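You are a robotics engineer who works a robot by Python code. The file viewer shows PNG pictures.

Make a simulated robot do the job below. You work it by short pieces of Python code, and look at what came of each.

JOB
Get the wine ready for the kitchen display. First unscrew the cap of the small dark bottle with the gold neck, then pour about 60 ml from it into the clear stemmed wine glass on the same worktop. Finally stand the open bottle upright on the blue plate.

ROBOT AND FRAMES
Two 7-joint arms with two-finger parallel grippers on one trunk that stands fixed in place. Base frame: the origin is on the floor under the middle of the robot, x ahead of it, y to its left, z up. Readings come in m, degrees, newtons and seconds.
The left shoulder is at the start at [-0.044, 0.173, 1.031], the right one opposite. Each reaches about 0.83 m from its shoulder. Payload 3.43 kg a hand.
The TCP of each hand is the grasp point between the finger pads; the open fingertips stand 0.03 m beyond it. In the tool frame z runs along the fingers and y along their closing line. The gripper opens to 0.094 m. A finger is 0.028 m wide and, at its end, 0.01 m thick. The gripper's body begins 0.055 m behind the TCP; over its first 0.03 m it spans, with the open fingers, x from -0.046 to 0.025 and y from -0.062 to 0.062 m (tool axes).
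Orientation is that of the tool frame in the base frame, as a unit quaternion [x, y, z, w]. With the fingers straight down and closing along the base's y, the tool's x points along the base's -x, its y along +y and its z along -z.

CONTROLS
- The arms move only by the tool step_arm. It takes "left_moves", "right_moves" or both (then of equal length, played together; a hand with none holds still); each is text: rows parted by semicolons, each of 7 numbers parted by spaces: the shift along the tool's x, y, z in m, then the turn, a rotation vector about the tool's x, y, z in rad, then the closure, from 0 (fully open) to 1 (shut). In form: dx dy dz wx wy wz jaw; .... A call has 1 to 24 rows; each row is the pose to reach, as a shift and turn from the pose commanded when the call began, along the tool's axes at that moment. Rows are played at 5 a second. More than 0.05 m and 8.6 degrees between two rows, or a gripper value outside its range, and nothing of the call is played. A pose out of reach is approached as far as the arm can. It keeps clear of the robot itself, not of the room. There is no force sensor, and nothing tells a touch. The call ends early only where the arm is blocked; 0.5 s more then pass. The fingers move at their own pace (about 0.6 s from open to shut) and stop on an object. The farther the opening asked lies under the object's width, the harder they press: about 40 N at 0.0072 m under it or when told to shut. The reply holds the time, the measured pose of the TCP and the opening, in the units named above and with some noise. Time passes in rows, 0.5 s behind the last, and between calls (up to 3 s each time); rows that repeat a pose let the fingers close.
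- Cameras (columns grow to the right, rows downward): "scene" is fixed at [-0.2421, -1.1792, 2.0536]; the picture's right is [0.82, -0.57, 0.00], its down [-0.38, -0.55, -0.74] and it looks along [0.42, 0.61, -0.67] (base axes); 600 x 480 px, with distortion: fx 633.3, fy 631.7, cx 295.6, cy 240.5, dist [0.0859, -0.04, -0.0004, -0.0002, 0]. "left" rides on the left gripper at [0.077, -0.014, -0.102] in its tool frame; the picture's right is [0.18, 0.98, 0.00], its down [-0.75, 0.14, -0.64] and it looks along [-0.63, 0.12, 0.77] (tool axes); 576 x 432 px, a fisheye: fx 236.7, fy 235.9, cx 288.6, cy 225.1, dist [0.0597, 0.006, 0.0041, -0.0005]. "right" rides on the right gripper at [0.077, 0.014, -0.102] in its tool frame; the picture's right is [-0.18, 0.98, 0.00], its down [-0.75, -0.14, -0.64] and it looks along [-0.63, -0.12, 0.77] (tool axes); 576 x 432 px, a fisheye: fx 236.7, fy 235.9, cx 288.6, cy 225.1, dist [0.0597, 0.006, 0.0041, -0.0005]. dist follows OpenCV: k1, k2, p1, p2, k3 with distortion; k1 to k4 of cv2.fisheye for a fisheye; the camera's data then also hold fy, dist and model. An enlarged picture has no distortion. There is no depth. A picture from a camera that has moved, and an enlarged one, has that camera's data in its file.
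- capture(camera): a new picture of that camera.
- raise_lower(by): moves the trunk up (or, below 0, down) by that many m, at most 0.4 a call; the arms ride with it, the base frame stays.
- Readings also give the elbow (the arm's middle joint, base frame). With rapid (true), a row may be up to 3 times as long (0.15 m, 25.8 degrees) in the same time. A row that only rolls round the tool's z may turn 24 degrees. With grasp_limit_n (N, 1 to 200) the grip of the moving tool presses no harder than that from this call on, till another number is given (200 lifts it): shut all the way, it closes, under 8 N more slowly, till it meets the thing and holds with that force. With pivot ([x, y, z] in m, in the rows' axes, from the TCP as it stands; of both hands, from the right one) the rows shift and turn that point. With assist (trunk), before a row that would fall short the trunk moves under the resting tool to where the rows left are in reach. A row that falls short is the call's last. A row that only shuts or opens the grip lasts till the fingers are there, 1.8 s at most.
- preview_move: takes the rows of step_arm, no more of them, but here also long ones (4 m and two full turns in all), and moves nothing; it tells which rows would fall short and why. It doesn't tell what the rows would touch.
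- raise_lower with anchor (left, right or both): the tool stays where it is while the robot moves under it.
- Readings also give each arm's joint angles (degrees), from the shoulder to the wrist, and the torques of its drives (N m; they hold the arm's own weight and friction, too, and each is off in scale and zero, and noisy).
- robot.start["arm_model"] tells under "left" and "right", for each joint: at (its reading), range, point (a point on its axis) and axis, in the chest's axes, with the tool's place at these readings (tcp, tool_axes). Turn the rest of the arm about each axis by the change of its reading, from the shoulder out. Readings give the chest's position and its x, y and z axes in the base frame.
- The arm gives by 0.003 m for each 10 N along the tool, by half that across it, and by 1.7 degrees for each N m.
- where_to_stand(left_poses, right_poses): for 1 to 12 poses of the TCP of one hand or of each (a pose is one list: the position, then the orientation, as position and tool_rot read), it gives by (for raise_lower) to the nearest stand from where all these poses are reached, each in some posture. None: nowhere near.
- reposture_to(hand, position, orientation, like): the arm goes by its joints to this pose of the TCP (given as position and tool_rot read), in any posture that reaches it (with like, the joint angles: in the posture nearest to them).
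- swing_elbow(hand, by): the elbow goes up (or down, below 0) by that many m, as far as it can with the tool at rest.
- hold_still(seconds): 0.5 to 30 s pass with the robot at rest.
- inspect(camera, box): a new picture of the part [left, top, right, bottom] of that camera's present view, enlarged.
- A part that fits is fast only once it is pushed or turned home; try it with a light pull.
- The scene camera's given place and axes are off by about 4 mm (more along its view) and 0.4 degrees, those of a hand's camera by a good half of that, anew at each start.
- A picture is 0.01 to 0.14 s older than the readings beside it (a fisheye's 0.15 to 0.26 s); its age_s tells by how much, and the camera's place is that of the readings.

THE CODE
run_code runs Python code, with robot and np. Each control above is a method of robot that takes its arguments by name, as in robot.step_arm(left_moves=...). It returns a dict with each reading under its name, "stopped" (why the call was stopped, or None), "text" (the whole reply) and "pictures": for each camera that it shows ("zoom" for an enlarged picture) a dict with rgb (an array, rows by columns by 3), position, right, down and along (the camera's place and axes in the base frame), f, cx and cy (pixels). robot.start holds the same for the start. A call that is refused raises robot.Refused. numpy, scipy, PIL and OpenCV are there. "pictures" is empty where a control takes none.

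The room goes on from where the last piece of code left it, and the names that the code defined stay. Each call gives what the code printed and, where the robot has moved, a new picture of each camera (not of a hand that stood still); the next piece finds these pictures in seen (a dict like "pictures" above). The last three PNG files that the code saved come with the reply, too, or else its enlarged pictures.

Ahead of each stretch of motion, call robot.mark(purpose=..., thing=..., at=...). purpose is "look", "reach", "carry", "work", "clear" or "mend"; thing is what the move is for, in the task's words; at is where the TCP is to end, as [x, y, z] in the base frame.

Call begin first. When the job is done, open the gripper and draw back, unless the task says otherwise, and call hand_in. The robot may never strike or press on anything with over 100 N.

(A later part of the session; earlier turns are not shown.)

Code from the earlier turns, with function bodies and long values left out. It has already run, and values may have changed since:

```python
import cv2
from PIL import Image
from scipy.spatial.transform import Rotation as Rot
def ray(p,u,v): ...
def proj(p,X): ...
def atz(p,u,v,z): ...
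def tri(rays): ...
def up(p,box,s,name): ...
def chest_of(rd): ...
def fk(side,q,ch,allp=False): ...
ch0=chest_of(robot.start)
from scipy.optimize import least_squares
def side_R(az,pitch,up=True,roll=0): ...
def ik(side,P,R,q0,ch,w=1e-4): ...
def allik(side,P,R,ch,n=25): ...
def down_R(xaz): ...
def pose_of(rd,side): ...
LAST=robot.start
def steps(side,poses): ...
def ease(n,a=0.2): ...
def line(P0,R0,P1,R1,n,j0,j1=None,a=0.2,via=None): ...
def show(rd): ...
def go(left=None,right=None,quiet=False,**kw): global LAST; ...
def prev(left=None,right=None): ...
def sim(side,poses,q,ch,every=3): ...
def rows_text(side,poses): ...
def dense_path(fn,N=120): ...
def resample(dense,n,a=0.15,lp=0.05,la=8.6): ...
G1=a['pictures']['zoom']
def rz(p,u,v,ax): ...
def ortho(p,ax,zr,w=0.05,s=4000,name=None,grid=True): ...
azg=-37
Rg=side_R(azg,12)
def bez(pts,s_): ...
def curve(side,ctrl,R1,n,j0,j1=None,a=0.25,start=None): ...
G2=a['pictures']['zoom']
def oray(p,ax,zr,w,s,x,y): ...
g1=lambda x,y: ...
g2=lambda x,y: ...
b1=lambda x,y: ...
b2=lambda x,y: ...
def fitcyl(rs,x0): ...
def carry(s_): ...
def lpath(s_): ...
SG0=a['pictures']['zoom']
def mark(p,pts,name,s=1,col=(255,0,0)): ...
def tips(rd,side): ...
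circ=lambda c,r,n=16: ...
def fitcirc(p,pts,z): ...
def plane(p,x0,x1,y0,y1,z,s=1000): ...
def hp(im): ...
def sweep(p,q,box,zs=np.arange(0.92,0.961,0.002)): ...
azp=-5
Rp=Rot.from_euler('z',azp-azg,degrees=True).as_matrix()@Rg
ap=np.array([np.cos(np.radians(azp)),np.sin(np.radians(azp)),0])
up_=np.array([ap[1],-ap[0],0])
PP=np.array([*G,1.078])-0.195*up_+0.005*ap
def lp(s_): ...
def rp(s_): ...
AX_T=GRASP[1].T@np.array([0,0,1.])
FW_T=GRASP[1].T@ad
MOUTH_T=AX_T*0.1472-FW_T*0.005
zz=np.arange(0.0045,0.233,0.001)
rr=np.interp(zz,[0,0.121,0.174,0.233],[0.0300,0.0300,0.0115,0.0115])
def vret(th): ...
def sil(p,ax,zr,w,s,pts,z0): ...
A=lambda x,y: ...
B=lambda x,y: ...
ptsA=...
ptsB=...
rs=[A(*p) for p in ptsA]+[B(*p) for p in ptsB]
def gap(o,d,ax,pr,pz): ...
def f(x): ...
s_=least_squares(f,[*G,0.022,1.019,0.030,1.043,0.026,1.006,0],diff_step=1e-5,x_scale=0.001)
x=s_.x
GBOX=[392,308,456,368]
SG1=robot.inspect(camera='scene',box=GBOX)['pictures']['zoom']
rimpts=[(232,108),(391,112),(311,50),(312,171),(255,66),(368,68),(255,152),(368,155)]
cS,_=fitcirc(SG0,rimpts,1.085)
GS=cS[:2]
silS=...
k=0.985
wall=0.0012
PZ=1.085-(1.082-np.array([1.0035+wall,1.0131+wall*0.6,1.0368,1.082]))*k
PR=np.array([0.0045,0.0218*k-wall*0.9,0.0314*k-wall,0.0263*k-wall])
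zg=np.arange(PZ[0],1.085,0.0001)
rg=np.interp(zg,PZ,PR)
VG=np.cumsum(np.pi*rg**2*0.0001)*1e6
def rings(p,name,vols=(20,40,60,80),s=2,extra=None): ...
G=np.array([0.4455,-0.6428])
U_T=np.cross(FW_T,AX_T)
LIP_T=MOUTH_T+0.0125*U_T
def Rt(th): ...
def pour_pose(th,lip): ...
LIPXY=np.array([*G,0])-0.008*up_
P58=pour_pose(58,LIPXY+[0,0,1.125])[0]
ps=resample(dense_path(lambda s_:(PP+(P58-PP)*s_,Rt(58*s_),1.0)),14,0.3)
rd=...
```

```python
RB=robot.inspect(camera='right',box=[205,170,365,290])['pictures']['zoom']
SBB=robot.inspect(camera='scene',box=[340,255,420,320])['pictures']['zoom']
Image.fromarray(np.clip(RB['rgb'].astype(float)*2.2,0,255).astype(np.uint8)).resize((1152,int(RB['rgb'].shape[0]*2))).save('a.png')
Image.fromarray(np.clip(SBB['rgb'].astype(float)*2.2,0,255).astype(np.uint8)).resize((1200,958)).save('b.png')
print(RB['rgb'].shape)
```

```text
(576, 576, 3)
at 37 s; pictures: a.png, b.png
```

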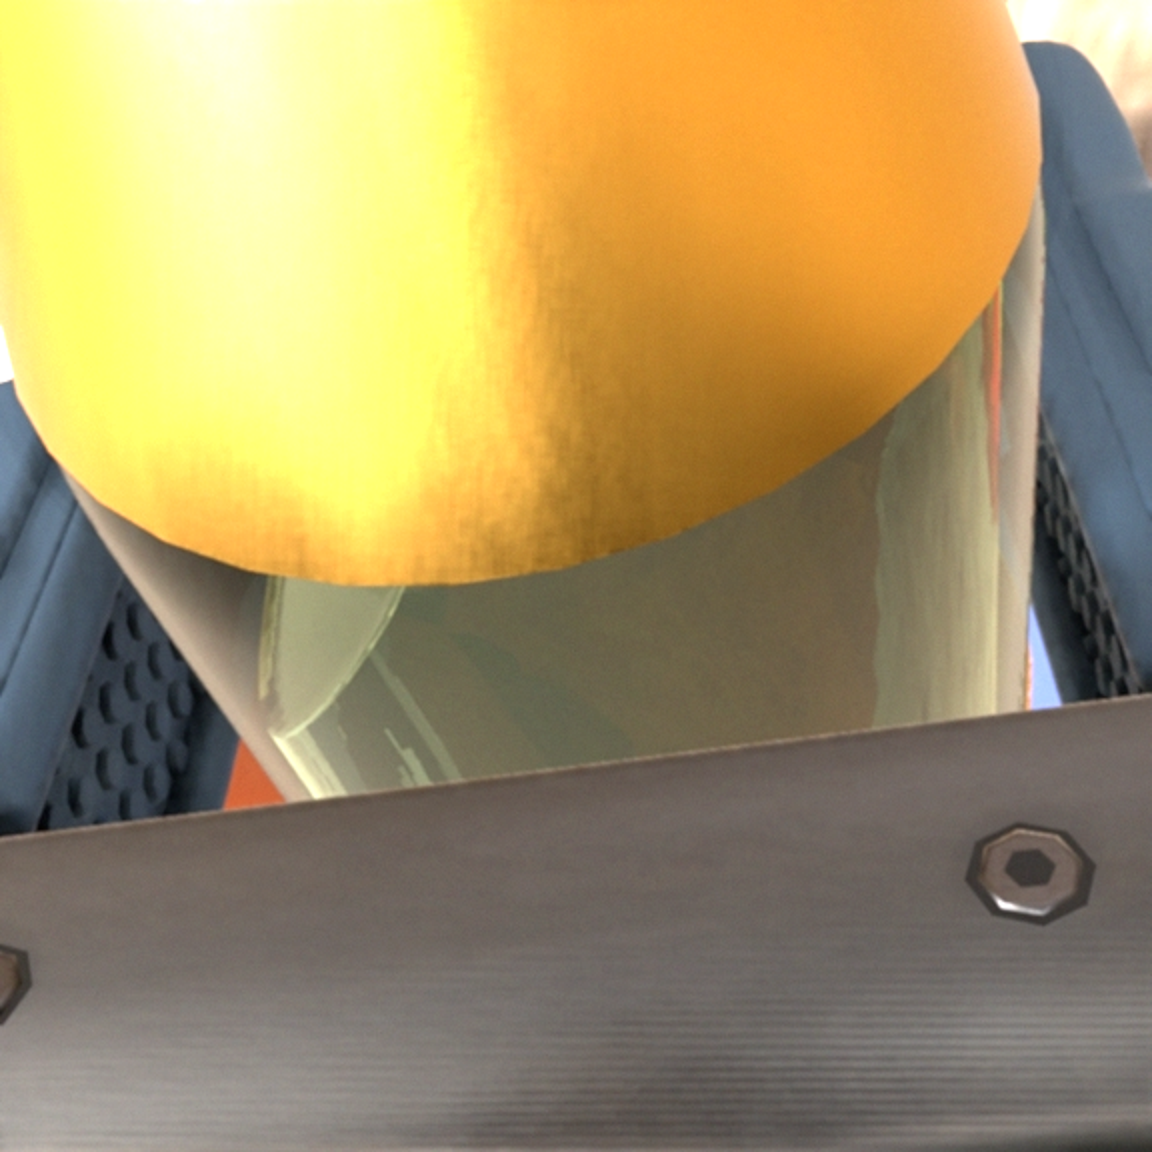

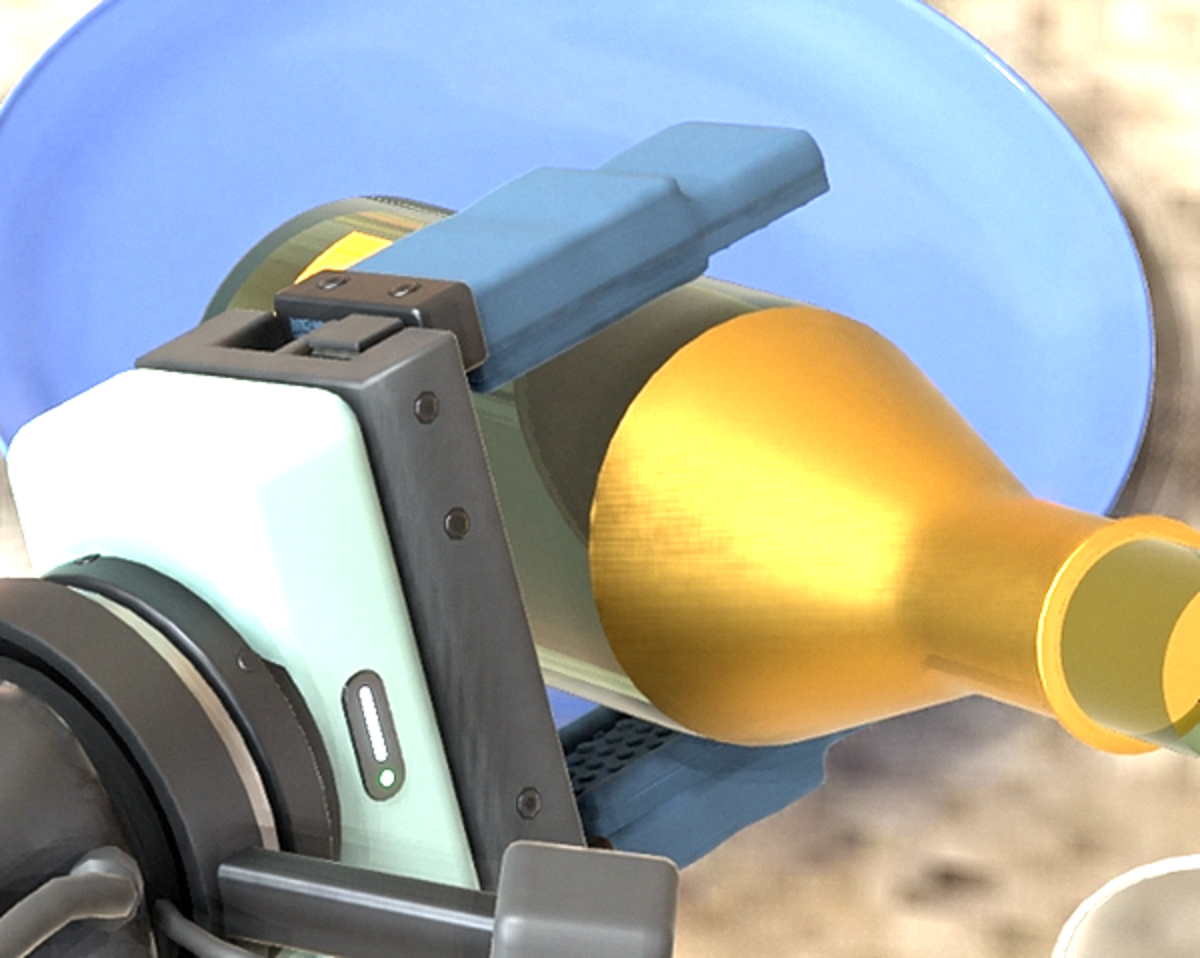

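```python
def bottle_now(rd=None):
    Pm,Rm=pose_of(rd or LAST,'right'); b=Rm@AX_T; M=Pm+Rm@MOUTH_T
    return M-0.233*b,b,Pm+Rm@LIP_T
def oncyl(p,u,v,r=0.030,shift=(0,0,0)):
    base,b,lip=bottle_now(); o,d=ray(p,u,v); o=o+shift-base
    op=o-(o@b)*b; dp=d-(d@b)*b
    t=np.min(np.roots([dp@dp,2*op@dp,op@op-r*r]).real); X=o+t*d
    return X[2],X@b
def vol_at(th,level):
    t=np.radians(th); h=np.clip((zz*np.cos(t)-level)/np.sin(t)/rr,-1,1)
    return 1e6*np.sum(rr**2*(np.arccos(h)-h*np.sqrt(1-h*h)))*0.001
base,b,lip=bottle_now(); th=np.degrees(np.arccos(b[2])); print(th,lip)
for uv in[(403,590),(372,650),(330,705),(290,732)]:
    l,s_=oncyl(RB,uv[0]/2,uv[1]/2); print(round(l,4),round(s_,3),round(vol_at(th,l)))
sh=0.0055*np.array(SBB['right'])+0.003*np.array(SBB['down'])
for uv in[(517,420),(540,480),(585,540)]:
    l,s_=oncyl(SBB,uv[0]/2,uv[1]/2,shift=sh); print(round(l,4),round(s_,3),round(vol_at(th,l)))
```

```text
57.936497540583346 [ 0.446  -0.6363  1.126 ]
0.0671 0.117 331
0.0668 0.111 330
0.0669 0.103 330
0.0673 0.094 332
0.0678 0.096 334
0.068 0.106 334
0.0697 0.119 341
at 37 s; pictures: none, as the robot has not moved
```

```python
LIP0=LIPXY+[0,0,1.125]; LIP1=np.array([*G,1.102])-0.005*up_
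ths=[59.5,62,65,68.5,72,75,77.3,79,80.2,81,81.5]
ps=[pour_pose(t,LIP0+(LIP1-LIP0)*min(1,(t-58)/21)) for t in ths]
print(steps('right',ps))
robot.mark(purpose='work',thing='pour about 60 ml into the wine glass',at=ps[-1][0].tolist())
rd=go(right=ps,quiet=True); show(rd)
PBOX=[388,292,460,366]
shots=[]
for i in range(2):
    a=robot.inspect(camera='scene',box=PBOX); shots.append(a['pictures']['zoom']); print(a['text'],a.get('clock'))
RB=robot.inspect(camera='right',box=[205,170,365,290])['pictures']['zoom']
base,b,lip=bottle_now(); print(np.degrees(np.arccos(b[2])),lip)
rings(shots[0],'a.png');rings(shots[1],'b.png')
Image.fromarray(np.clip(RB['rgb'].astype(float)*2.2,0,255).astype(np.uint8)).save('c.png')
```

```text
(np.float64(0.0053), np.float64(3.5))
clock 39.7 | stopped None | left_position [0.4008, 0.2338, 1.1202] | left_opening 0.0939 | left_joint angles [-3.2, 14.4, 6.8, 74.5, -22.2, 87.6, 28.8] | left_joint torques [-3.53, -11.72, 2.35, -5.66, 0.03, -0.01, 0.02] | left_elbow [0.1038, 0.2658, 1.3047] | right_position [0.463, -0.4925, 1.0938] | right_opening 0.0667 | right_joint angles [72.2, 18.6, 35.0, 97.2, -76.4, -48.2, -62.1] | right_joint torques [-2.62, -17.96, 4.81, -7.43, 1.1, -1.99, 0.0] | right_elbow [0.0428, -0.3877, 1.2609] | chest position [-0.0753, 0.0011, 1.034] | 
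6.48 times; it has an f, cx and cy of its own None
6.48 times; it has an f, cx and cy of its own None
81.33061984659645 [ 0.446  -0.639   1.1036]
at 42 s; pictures: scene, right, a.png, b.png, c.png
```

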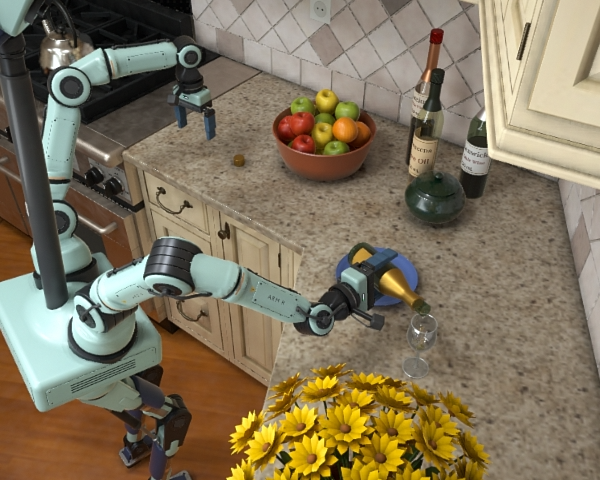

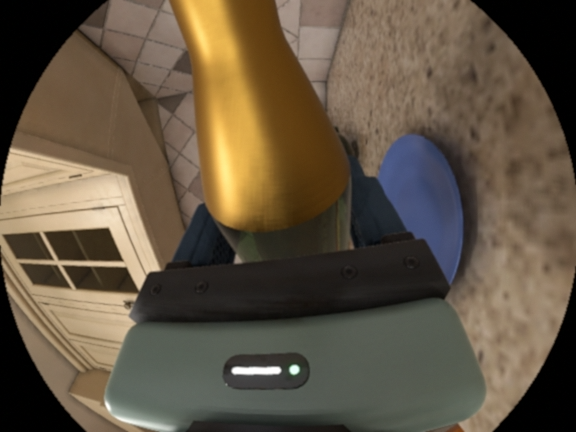

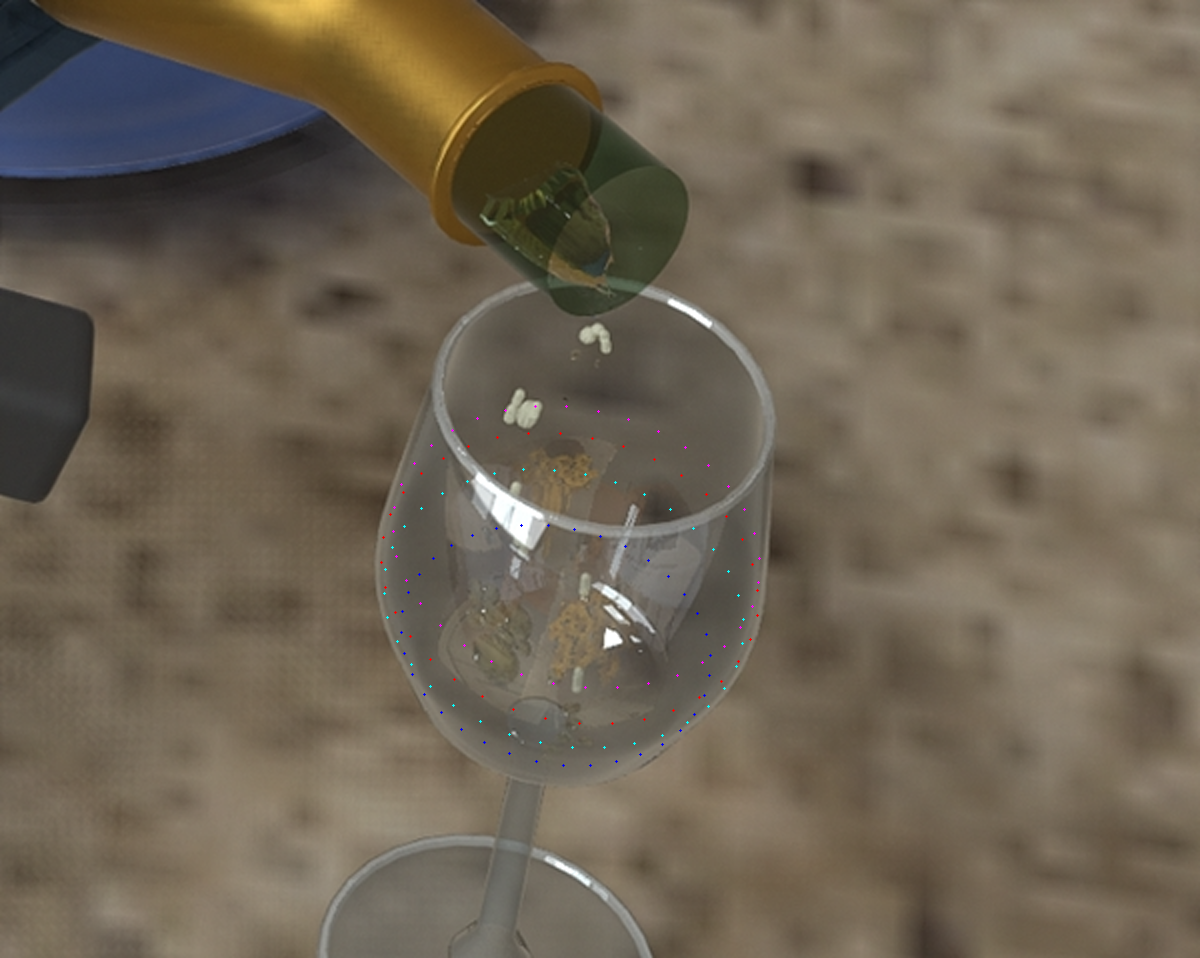

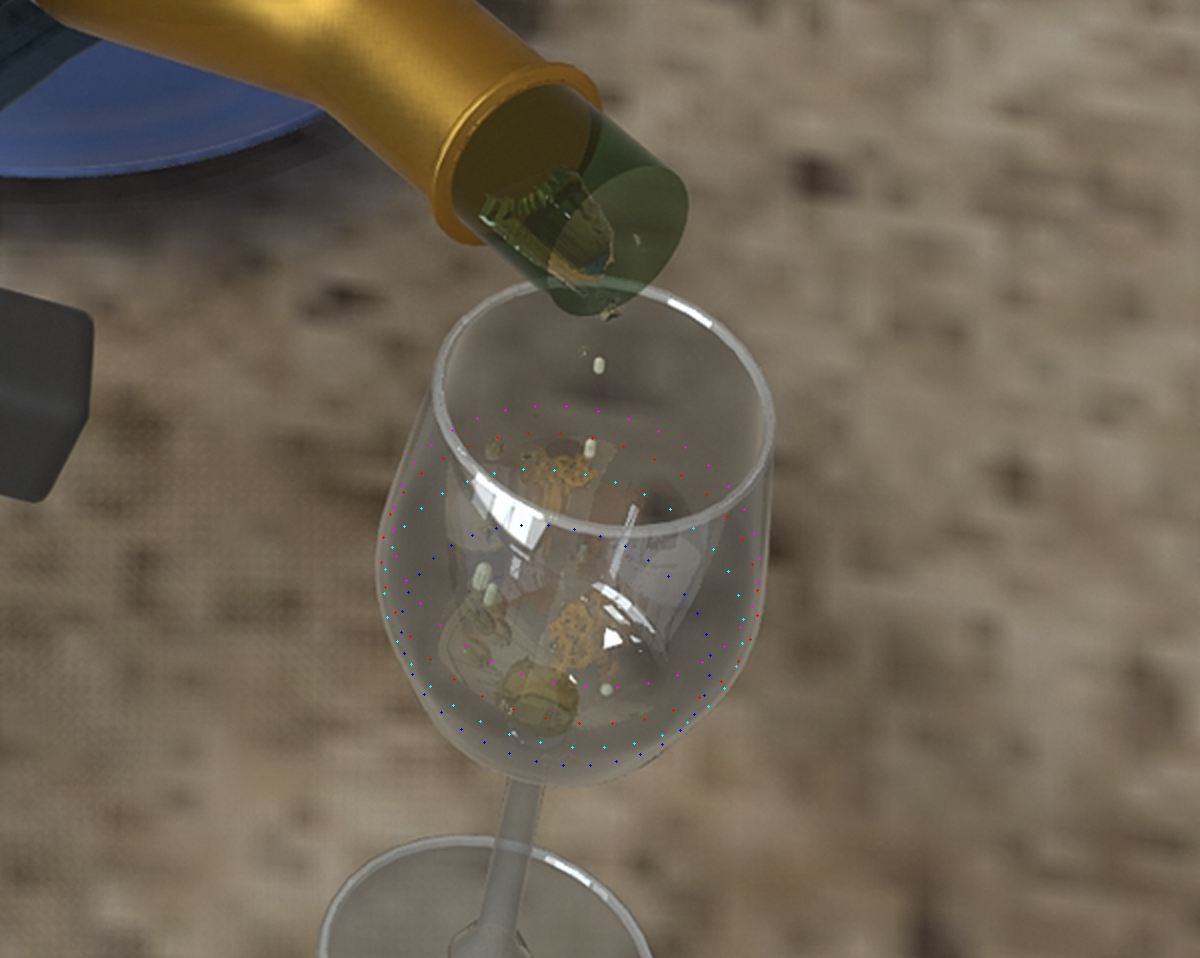

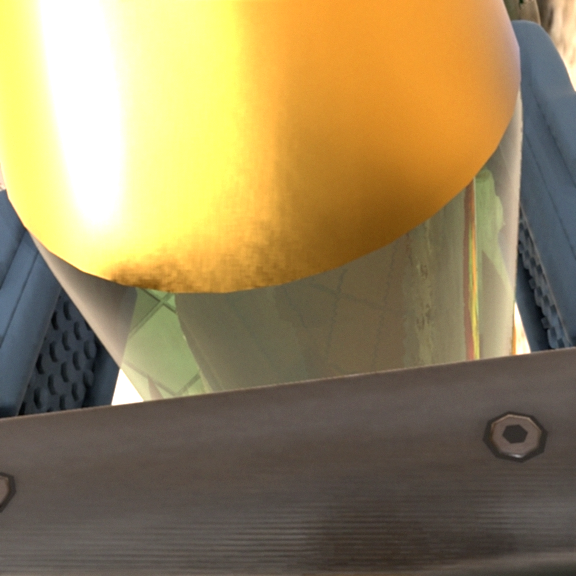

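```python
LIP2=np.array([*G,1.1005])-0.002*up_
ps=[pour_pose(t,LIP1+(LIP2-LIP1)*f) for t,f in[(82.0,0.35),(82.6,0.75),(83.0,1)]]
robot.mark(purpose='work',thing='pour about 60 ml into the wine glass',at=ps[-1][0].tolist())
rd=go(right=ps,quiet=True); show(rd)
shots=[]
for i in range(2):
    a=robot.inspect(camera='scene',box=PBOX); shots.append(a['pictures']['zoom'])
base,b,lip=bottle_now(); print(np.degrees(np.arccos(b[2])),lip)
rings(shots[0],'a.png');rings(shots[1],'b.png')
```

```text
clock 43.6 | stopped None | left_position [0.4008, 0.2338, 1.1202] | left_opening 0.0939 | left_joint angles [-3.2, 14.4, 6.8, 74.5, -22.2, 87.6, 28.8] | left_joint torques [-3.52, -11.76, 2.37, -5.68, 0.03, 0.0, 0.01] | left_elbow [0.1038, 0.2658, 1.3047] | right_position [0.4616, -0.4943, 1.0964] | right_opening 0.0667 | right_joint angles [72.5, 18.5, 34.9, 96.9, -76.7, -48.6, -60.1] | right_joint torques [-2.94, -17.43, 4.62, -8.08, 1.1, -1.93, -0.03] | right_elbow [0.0428, -0.3877, 1.2609] | chest position [-0.0753, 0.0011, 1.034] | 
82.89408606260221 [ 0.4444 -0.641   1.1022]
at 45 s; pictures: scene, a.png, b.png
```

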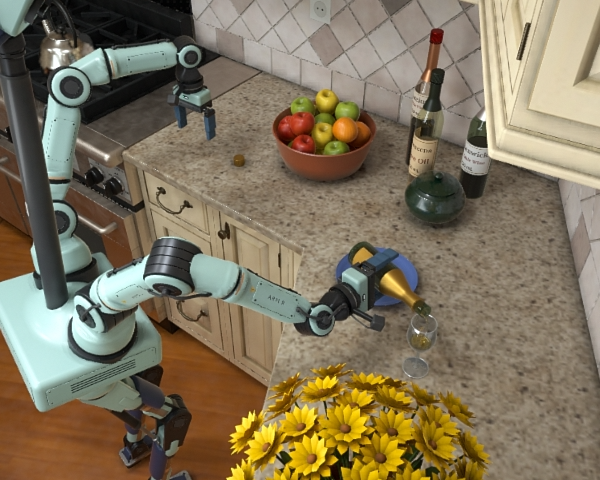

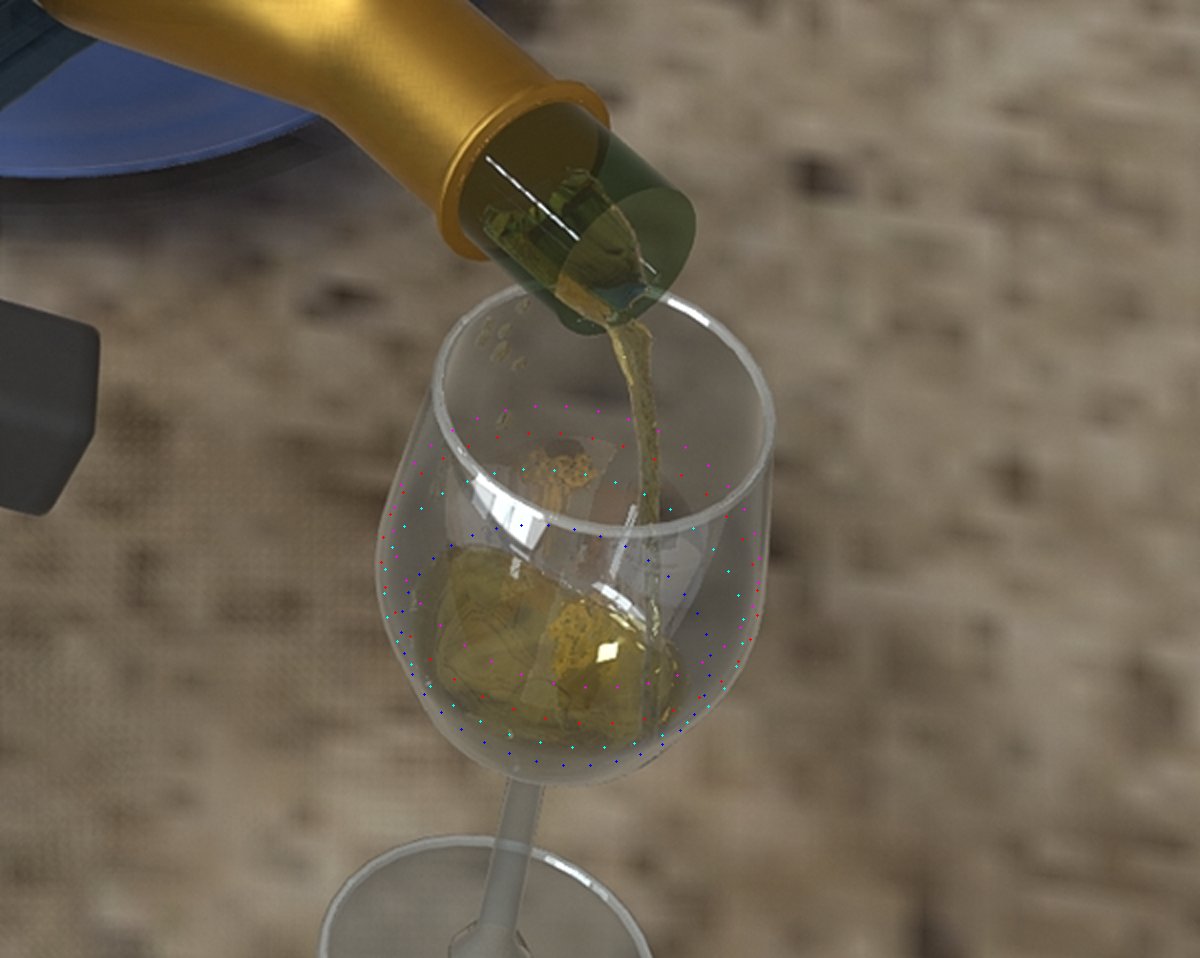

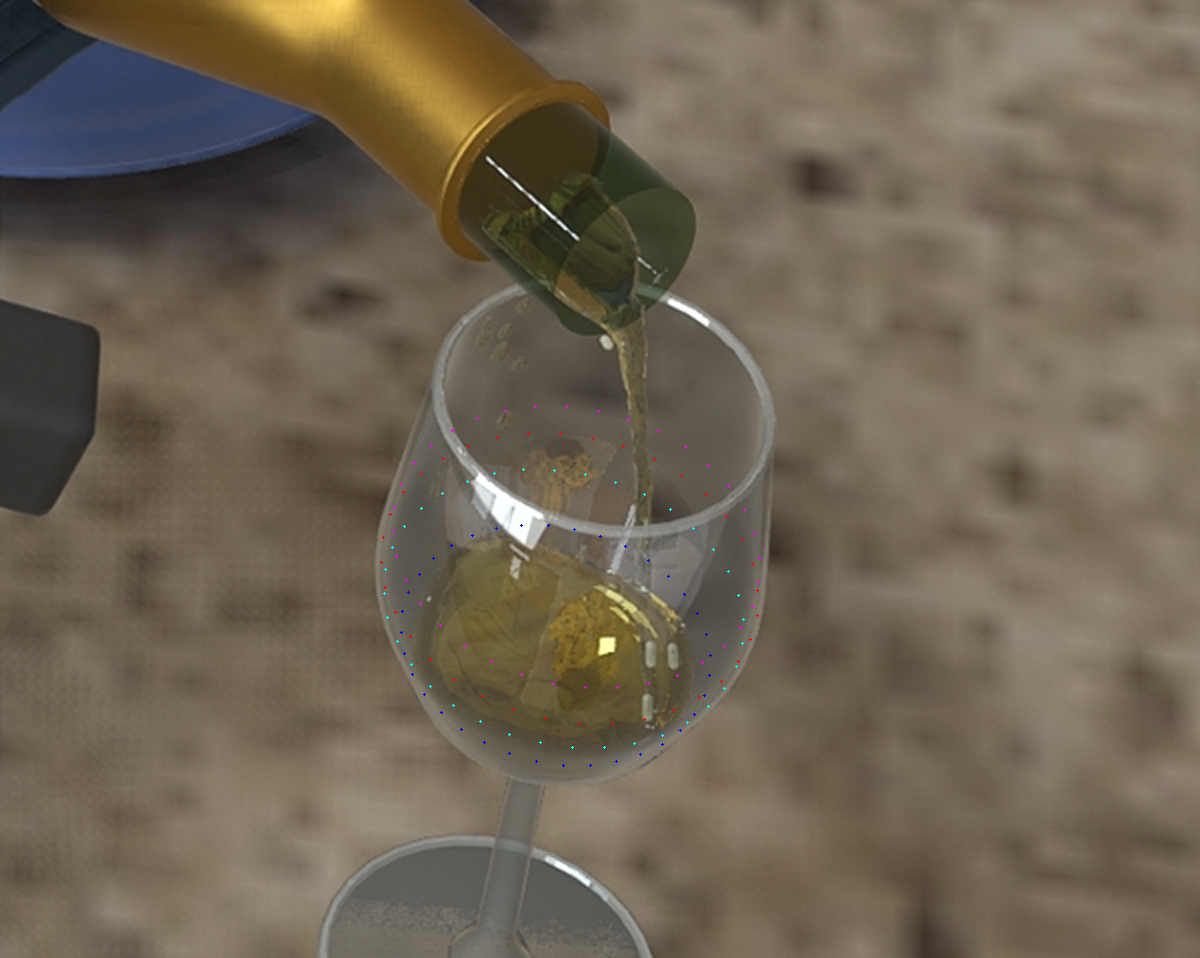

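```python
a=robot.inspect(camera='scene',box=[384,296,464,384]); S_=a['pictures']['zoom']; rings(S_,'a.png',vols=(20,30,40,60))
```

```text
at 49 s; pictures: a.png
```

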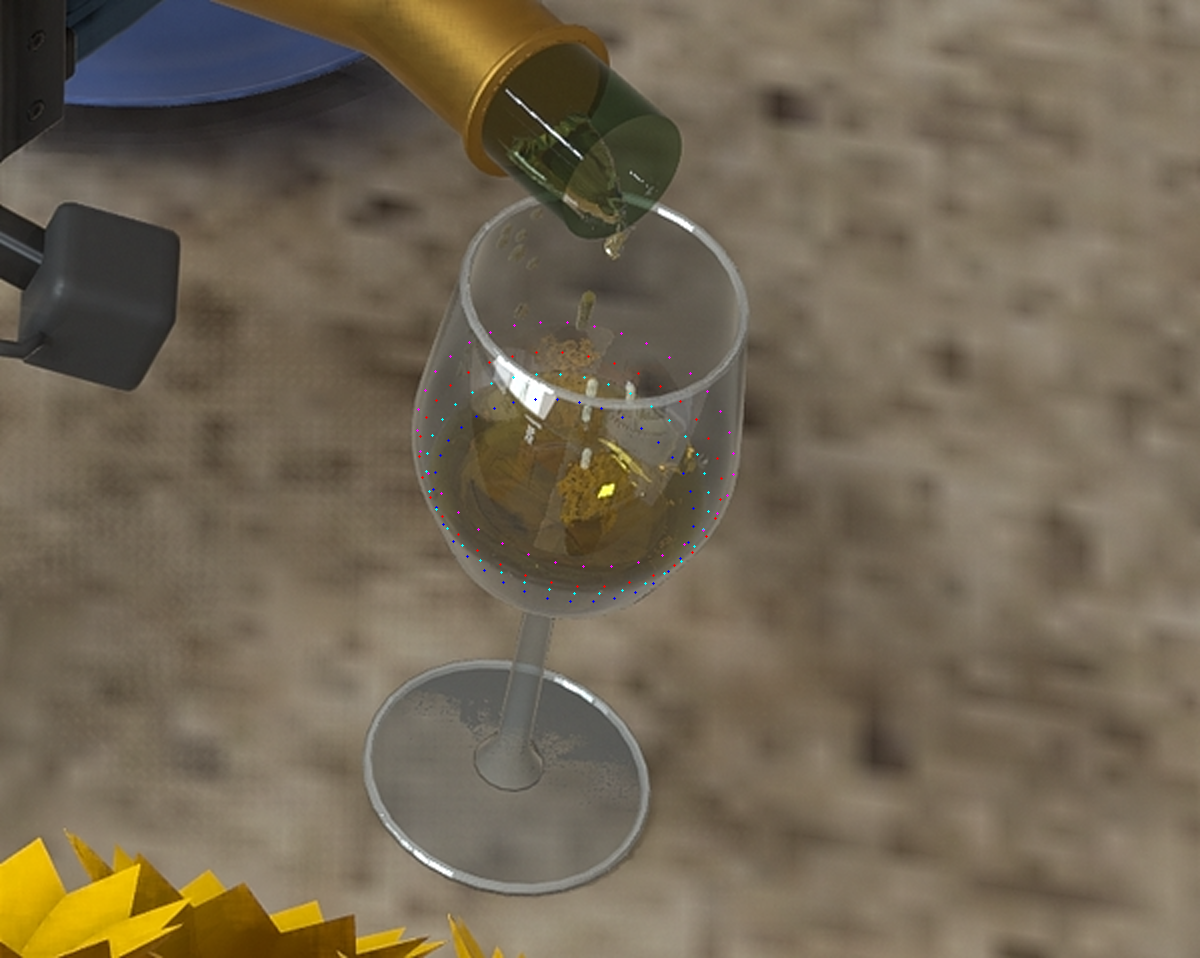

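```python
ps=[pour_pose(t,LIP2) for t in(83.5,83.9,84.1)]
robot.mark(purpose='work',thing='pour about 60 ml into the wine glass',at=ps[-1][0].tolist())
rd=go(right=ps,quiet=True); show(rd)
base,b,lip=bottle_now(); print(np.degrees(np.arccos(b[2])),lip)
def yellow(p,name,vols=(40,50,60,70)):
    im=cv2.GaussianBlur(p['rgb'].astype(np.float32),(0,0),1.0)
    y=1-im[...,2]/(im[...,:2].mean(2)+1e-3)
    q=dict(p); q['rgb']=np.repeat(np.clip((y-0.05)/0.5*255,0,255).astype(np.uint8)[...,None],3,2); rings(q,name,vols)
S_=robot.inspect(camera='scene',box=GBOX)['pictures']['zoom']; rings(S_,'a.png',vols=(40,50,60,70)); yellow(S_,'b.png')
```

```text
clock 50.3 | stopped None | left_position [0.4008, 0.2338, 1.1202] | left_opening 0.0939 | left_joint angles [-3.2, 14.4, 6.8, 74.5, -22.2, 87.6, 28.8] | left_joint torques [-3.51, -11.8, 2.38, -5.66, 0.03, 0.0, 0.01] | left_elbow [0.1038, 0.2658, 1.3047] | right_position [0.4629, -0.4954, 1.0985] | right_opening 0.0667 | right_joint angles [72.5, 18.5, 34.9, 96.7, -76.7, -48.8, -58.8] | right_joint torques [-2.54, -17.2, 5.0, -7.45, 1.19, -1.98, -0.08] | right_elbow [0.0412, -0.3858, 1.2618] | chest position [-0.0753, 0.0011, 1.034] | 
83.92938087640596 [ 0.4457 -0.6422  1.1016]
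at 51 s; pictures: scene, a.png, b.png
```

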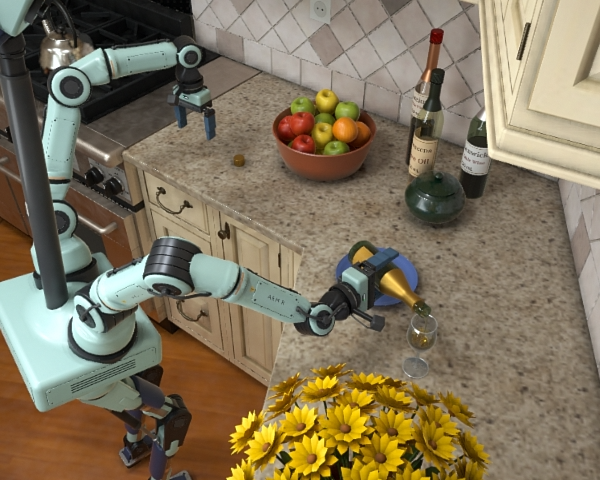

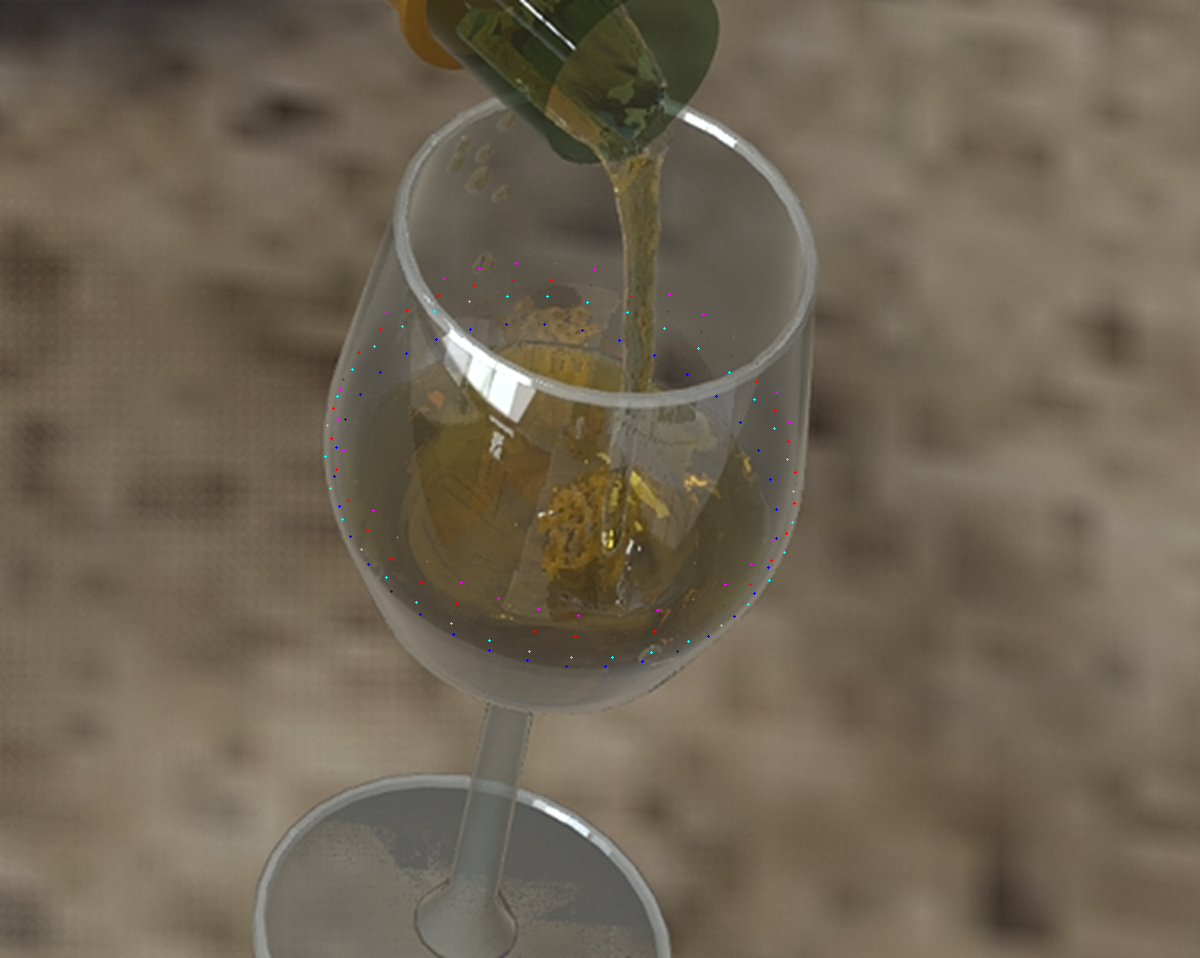

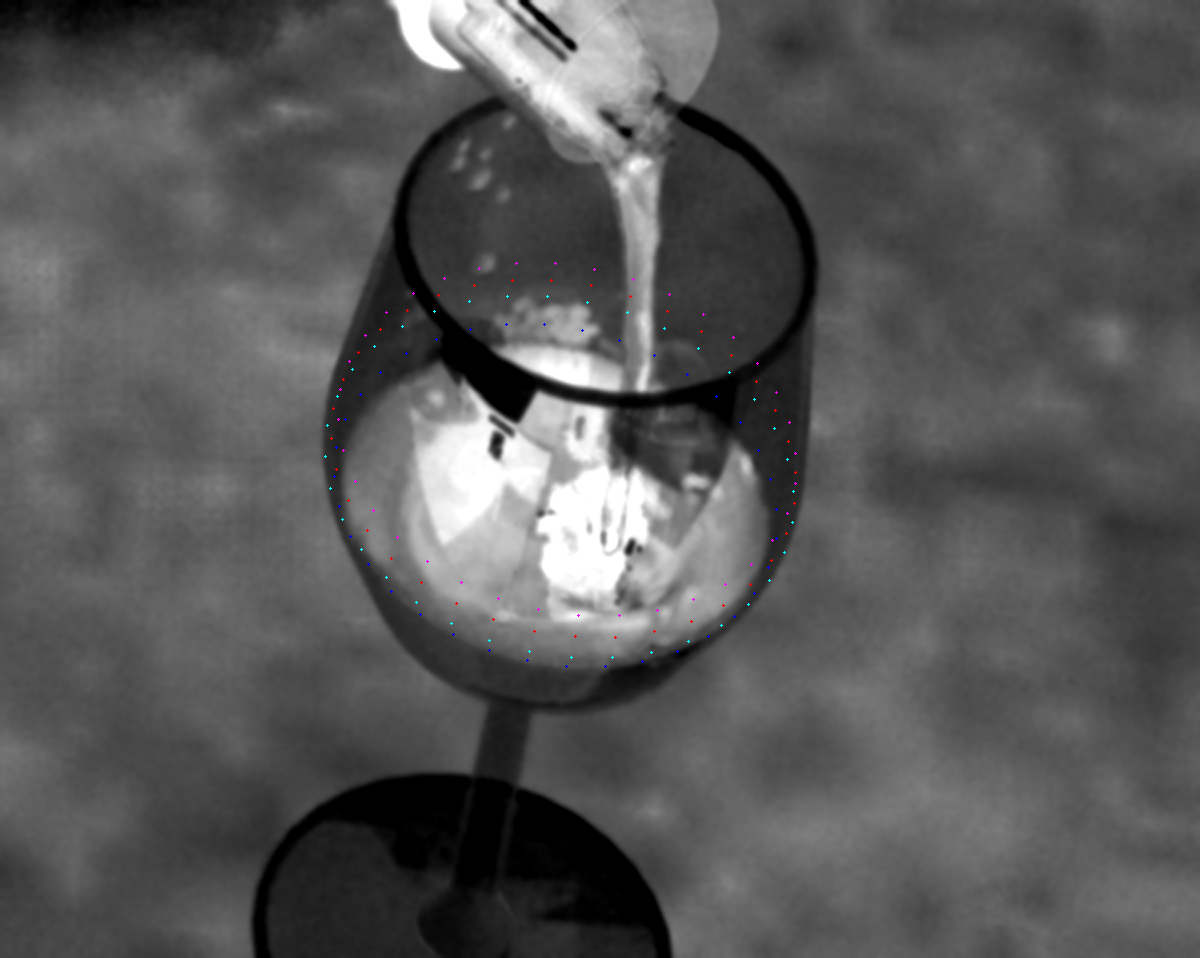

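```python
S_=robot.inspect(camera='scene',box=GBOX)['pictures']['zoom']; rings(S_,'a.png',vols=(40,50,60,70)); yellow(S_,'b.png')
```

```text
at 55 s; pictures: a.png, b.png
```

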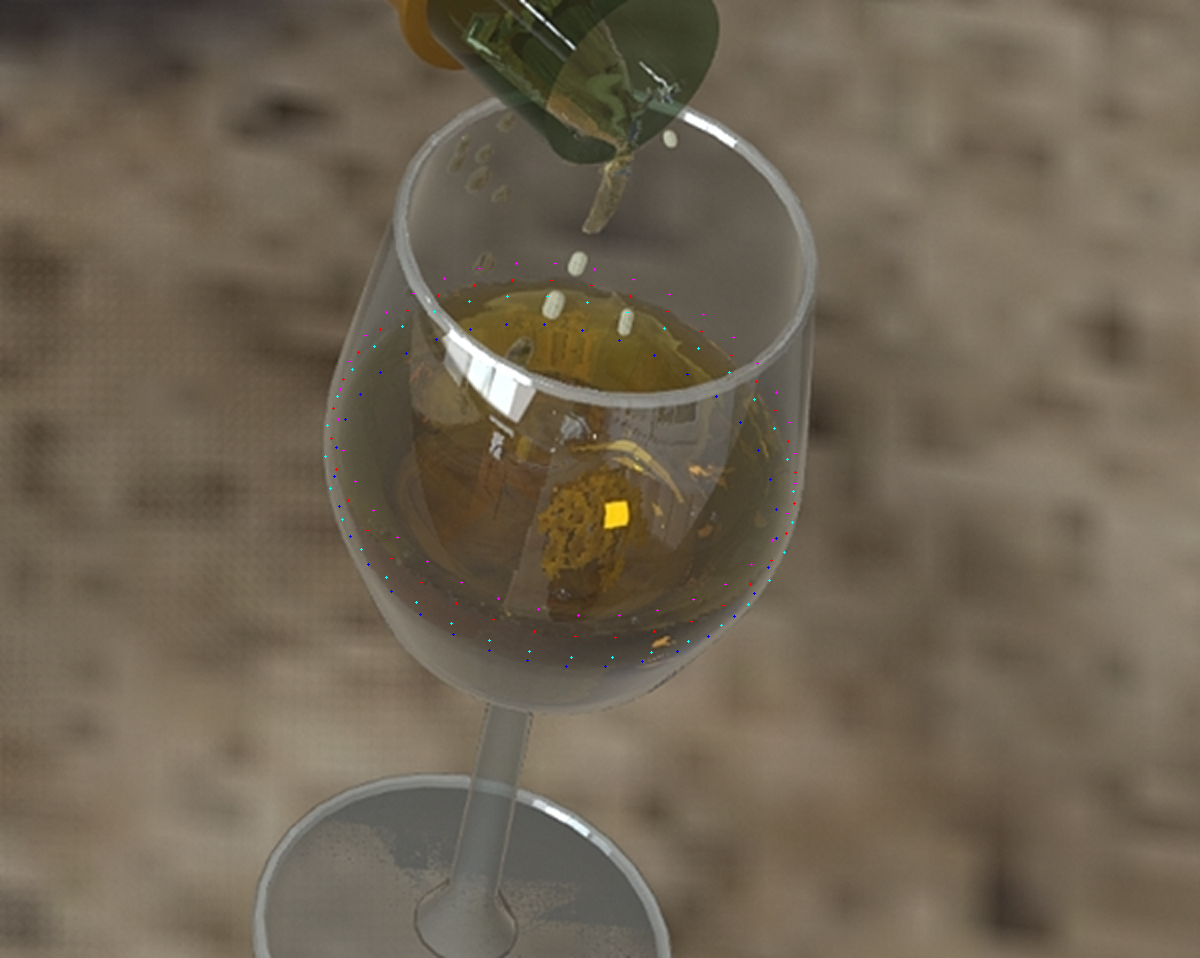

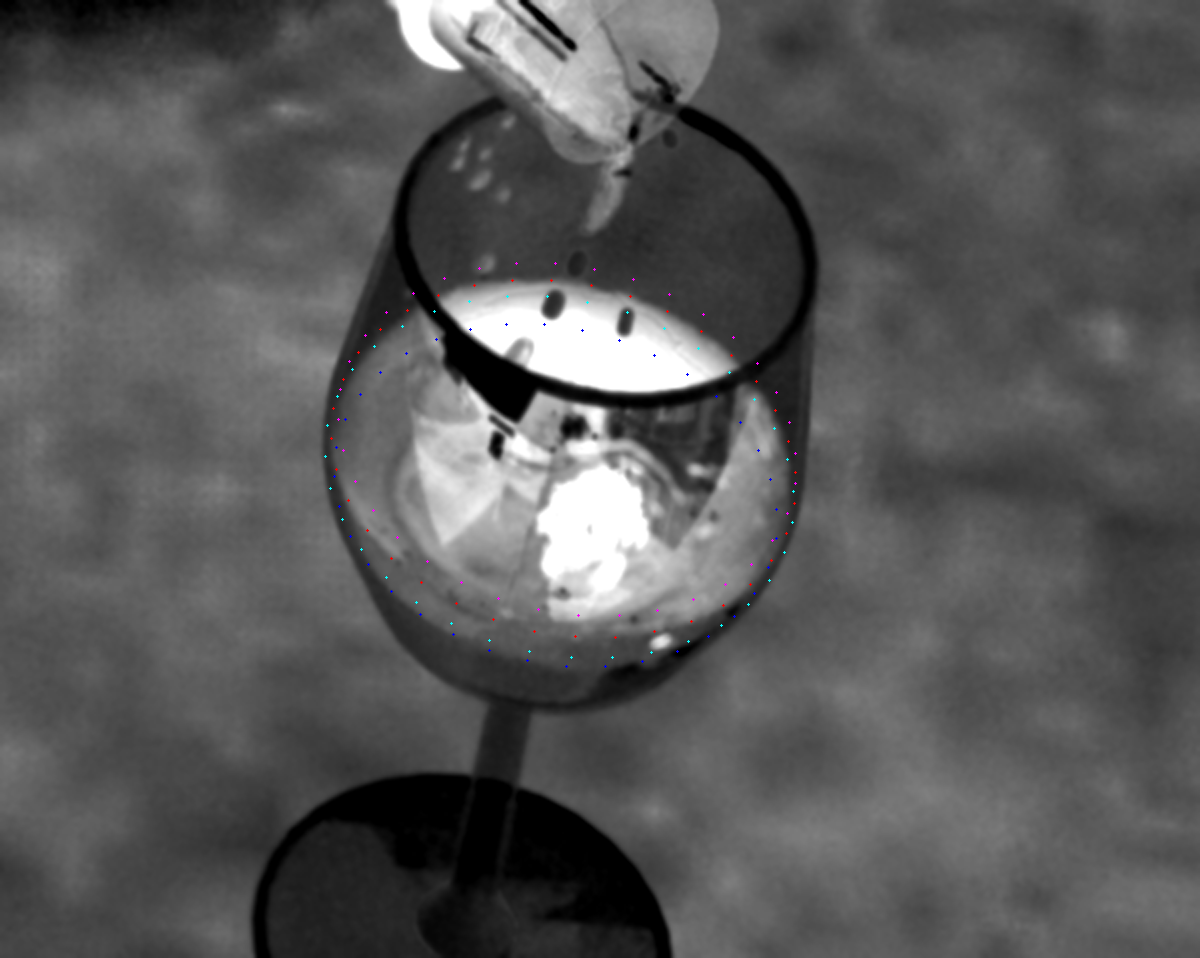

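```python
S55=S_
S_=robot.inspect(camera='scene',box=GBOX)['pictures']['zoom']; rings(S_,'a.png',vols=(40,50,60,70))
def fitlevel(p,pts):
    rs=[ray(p,(u+.5)/2-.5,(v+.5)/2-.5) for u,v in pts]
    def f(x): return [1000*(np.hypot(*((o+d*(x[0]-o[2])/d[2])[:2]-GS))-x[1]) for o,d in rs]
    s_=least_squares(f,[1.04,0.027],x_scale=0.001); return s_.x.round(4),np.round(s_.fun,1)
print('55s',fitlevel(S55,[(550,281),(470,287),(640,300),(720,348),(775,425),(788,490),(760,568),(680,617),(580,630),(480,610),(390,555),(340,470),(345,390),(385,330)]))
print('51s',fitlevel(S55,[(550,343),(600,352),(400,382),(360,420),(343,470),(745,450),(768,510),(760,570)]))
print('45s',fitlevel(shots[1],[(520,540),(460,552),(425,595),(418,635),(690,660),(675,615),(620,575),(680,700)]))
low=[(380,570),(420,612),(480,648),(560,668),(620,665),(680,645),(735,605)]
rs=[ray(S55,(u+.5)/2-.5,(v+.5)/2-.5) for u,v in low]
print({round(z,3):round(min(np.hypot(*((o+d*(z-o[2])/d[2])[:2]-GS)) for o,d in rs),4) for z in np.arange(1.008,1.04,0.004)})
print({round(z,3):round(np.interp(z,PZ,PR),4) for z in np.arange(1.008,1.05,0.004)})
print(vret(81.33)-vret(83.93))
```

```text
55s (array([1.0441, 0.0288]), array([ 0.1,  0.2,  0.3,  0. , -0.5, -0.4,  0.1, -0.3, -0.3,  0.2,  0.6,
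        0.2, -0.2, -0.1]))
51s (array([1.0342, 0.027 ]), array([-0.1,  0. , -0.7, -0.2, -0.2,  0.5,  0.5,  0.1]))
45s (array([1.026 , 0.0215]), array([ 0.7,  1.7,  0.5, -0. , -0.2, -0.2, -2. , -0.4]))
{np.float64(1.008): np.float64(0.0068), np.float64(1.012): np.float64(0.0093), np.float64(1.016): np.float64(0.0122), np.float64(1.02): np.float64(0.0153), np.float64(1.024): np.float64(0.0184), np.float64(1.028): np.float64(0.0216), np.float64(1.032): np.float64(0.0247), np.float64(1.036): np.float64(0.027), np.float64(1.04): np.float64(0.0285)}
{np.float64(1.008): np.float64(0.0045), np.float64(1.012): np.float64(0.0101), np.float64(1.016): np.float64(0.0171), np.float64(1.02): np.float64(0.0213), np.float64(1.024): np.float64(0.0229), np.float64(1.028): np.float64(0.0246), np.float64(1.032): np.float64(0.0262), np.float64(1.036): np.float64(0.0279), np.float64(1.04): np.float64(0.0295), np.float64(1.044): np.float64(0.0293), np.float64(1.048): np.float64(0.0289)}
60.591226396302545
at 59 s; pictures: a.png
```

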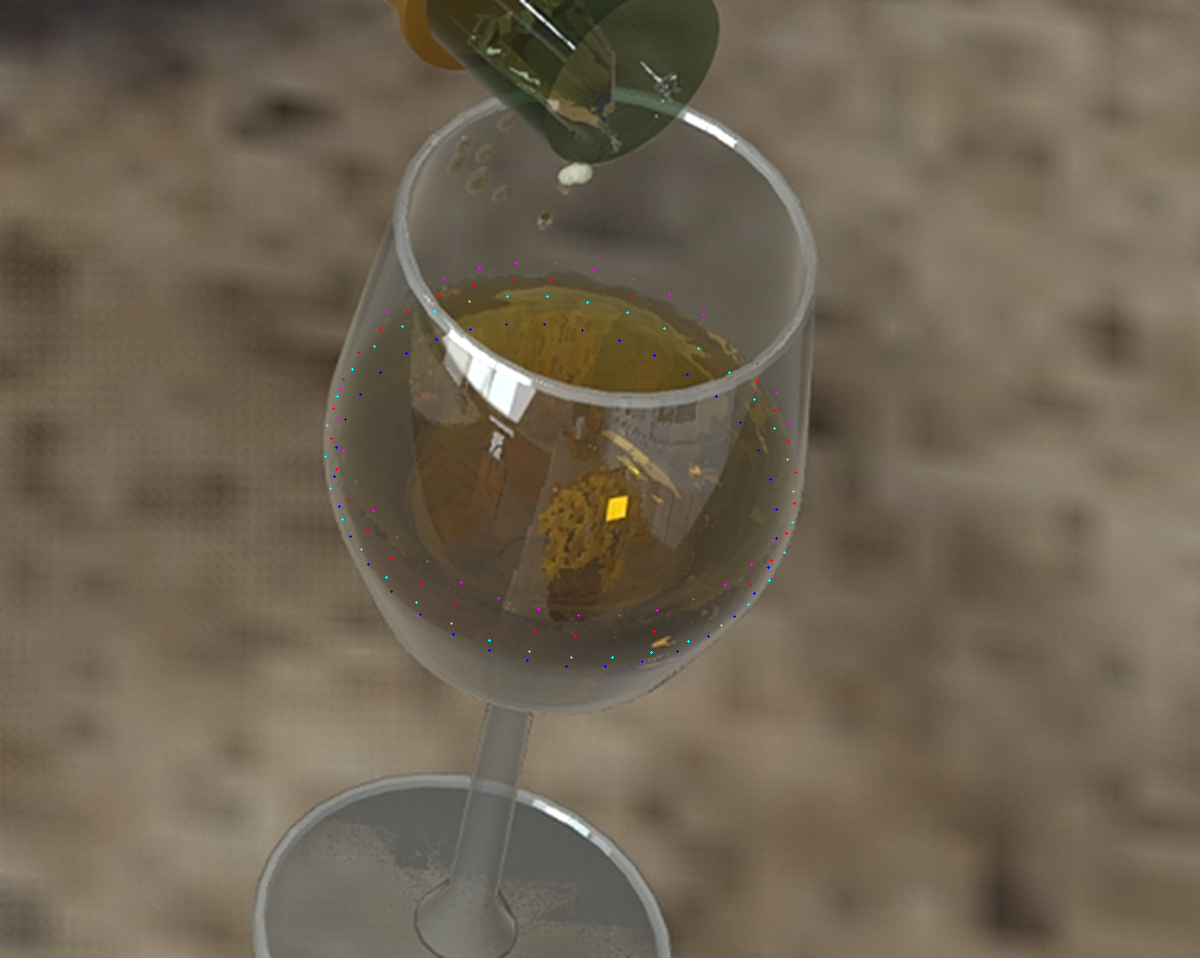

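```python
PL=np.array([0.541,-0.396]); azf=8
Rf=Rot.from_euler('z',azf-azg,degrees=True).as_matrix()@Rg; af=np.array([np.cos(np.radians(azf)),np.sin(np.radians(azf)),0])
PF=np.array([*PL,1.066])+0.005*af
LIP3=np.array([*G,1.122])-0.006*up_
first=[pour_pose(t,LIP2+(LIP3-LIP2)*f) for t,f in[(82.5,0.05),(79.5,0.17),(75.5,0.37),(71,0.65),(66,1.0)]]
Pa=first[-1][0]
def back(s_):
    P=bez([Pa,Pa+[0.0,0.0,-0.002],Pa+[0.02,0.05,0.008],PF+[-0.01,-0.015,0.012],PF],s_)
    f=min(1,s_/0.85); th=66*(1-f)**1.25
    return P,Rot.from_euler('z',(azf-azp)*s_**1.5,degrees=True).as_matrix()@Rt(th),1.0
d=dense_path(back)
v=np.r_[np.ones(10),np.linspace(1,0.2,7)]; ss=np.cumsum(v)/v.sum()
ps=first+[back(s_) for s_ in ss]
for P,R,_ in ps[::2]+[ps[-1]]:
    b=R@AX_T; base=P+R@(-FW_T*0.005)-0.086*b
    print(np.degrees(np.arccos(min(1,b[2]))).round(),P.round(3),'lip',(P+R@LIP_T).round(3),'base low',(base[2]-0.033*np.sqrt(max(0,1-b[2]**2))).round(3))
print(steps('right',ps))
rd=prev(right=ps)
if 'every row' in rd['text'] and steps('right',ps)[1]<8.5:
    robot.mark(purpose='carry',thing='open bottle, upright to the blue plate',at=PF.tolist())
    rd=go(right=ps)
    S_=robot.inspect(camera='scene',box=GBOX)['pictures']['zoom']; rings(S_,'a.png',vols=(40,50,60,70))
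    SPL=robot.inspect(camera='scene',box=[325,215,430,315])['pictures']['zoom']; Image.fromarray(SPL['rgb']).save('b.png')
```

```text
83.0 [ 0.463 -0.494  1.095] lip [ 0.446 -0.641  1.102] base low 1.051
76.0 [ 0.463 -0.495  1.084] lip [ 0.446 -0.639  1.108] base low 1.03
66.0 [ 0.463 -0.498  1.074] lip [ 0.446 -0.637  1.122] base low 1.008
53.0 [ 0.465 -0.493  1.074] lip [ 0.451 -0.617  1.153] base low 0.995
40.0 [ 0.473 -0.48   1.075] lip [ 0.463 -0.583  1.18 ] base low 0.988
28.0 [ 0.485 -0.462  1.076] lip [ 0.479 -0.542  1.2  ] base low 0.985
17.0 [ 0.501 -0.442  1.077] lip [ 0.497 -0.497  1.214] base low 0.985
7.0 [ 0.519 -0.424  1.075] lip [ 0.516 -0.455  1.22 ] base low 0.986
0.0 [ 0.534 -0.409  1.072] lip [ 0.53  -0.423  1.22 ] base low 0.986
0.0 [ 0.542 -0.4    1.069] lip [ 0.539 -0.413  1.216] base low 0.983
0.0 [ 0.545 -0.396  1.067] lip [ 0.543 -0.409  1.214] base low 0.981
0.0 [ 0.546 -0.395  1.066] lip [ 0.543 -0.408  1.213] base low 0.98
(np.float64(0.0129), np.float64(6.77))
every row is in reach
right err [-0.0008 -0.0011  0.0014] 0.28
clock: 67.2
left_position: [0.4008, 0.2339, 1.1202]
left_tool_rot: [-0.175, 0.985, -0.003, 0.0]
left_opening: 0.0939
left_joint angles: [-3.1, 14.4, 6.8, 74.7, -22.2, 87.5, 28.8]
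left_joint torques: [-3.49, -11.75, 2.32, -5.66, 0.02, 0.0, 0.01]
left_elbow: [0.1038, 0.2658, 1.3047]
right_position: [0.5452, -0.3964, 1.0674]
right_tool_rot: [0.775, 0.052, 0.628, -0.043]
right_opening: 0.0667
right_joint angles: [52.2, 21.7, 32.7, 95.3, -69.2, -26.1, -150.2]
right_joint torques: [-4.85, -18.15, 5.4, -7.69, 0.58, -1.9, -0.11]
right_elbow: [0.0883, -0.3722, 1.2519]
right joints allow a turn about the tool's z of: [360.0, -20.0]
trunk travel left (down, up): [-0.305, 0.03]
chest position: [-0.075, 0.0012, 1.0344]
chest axes: [[0.9931, 0.0, -0.1169], [0.0, 1.0, 0.0002], [0.1169, -0.0002, 0.9931]]
at 67 s; pictures: scene, right, a.png, b.png
```

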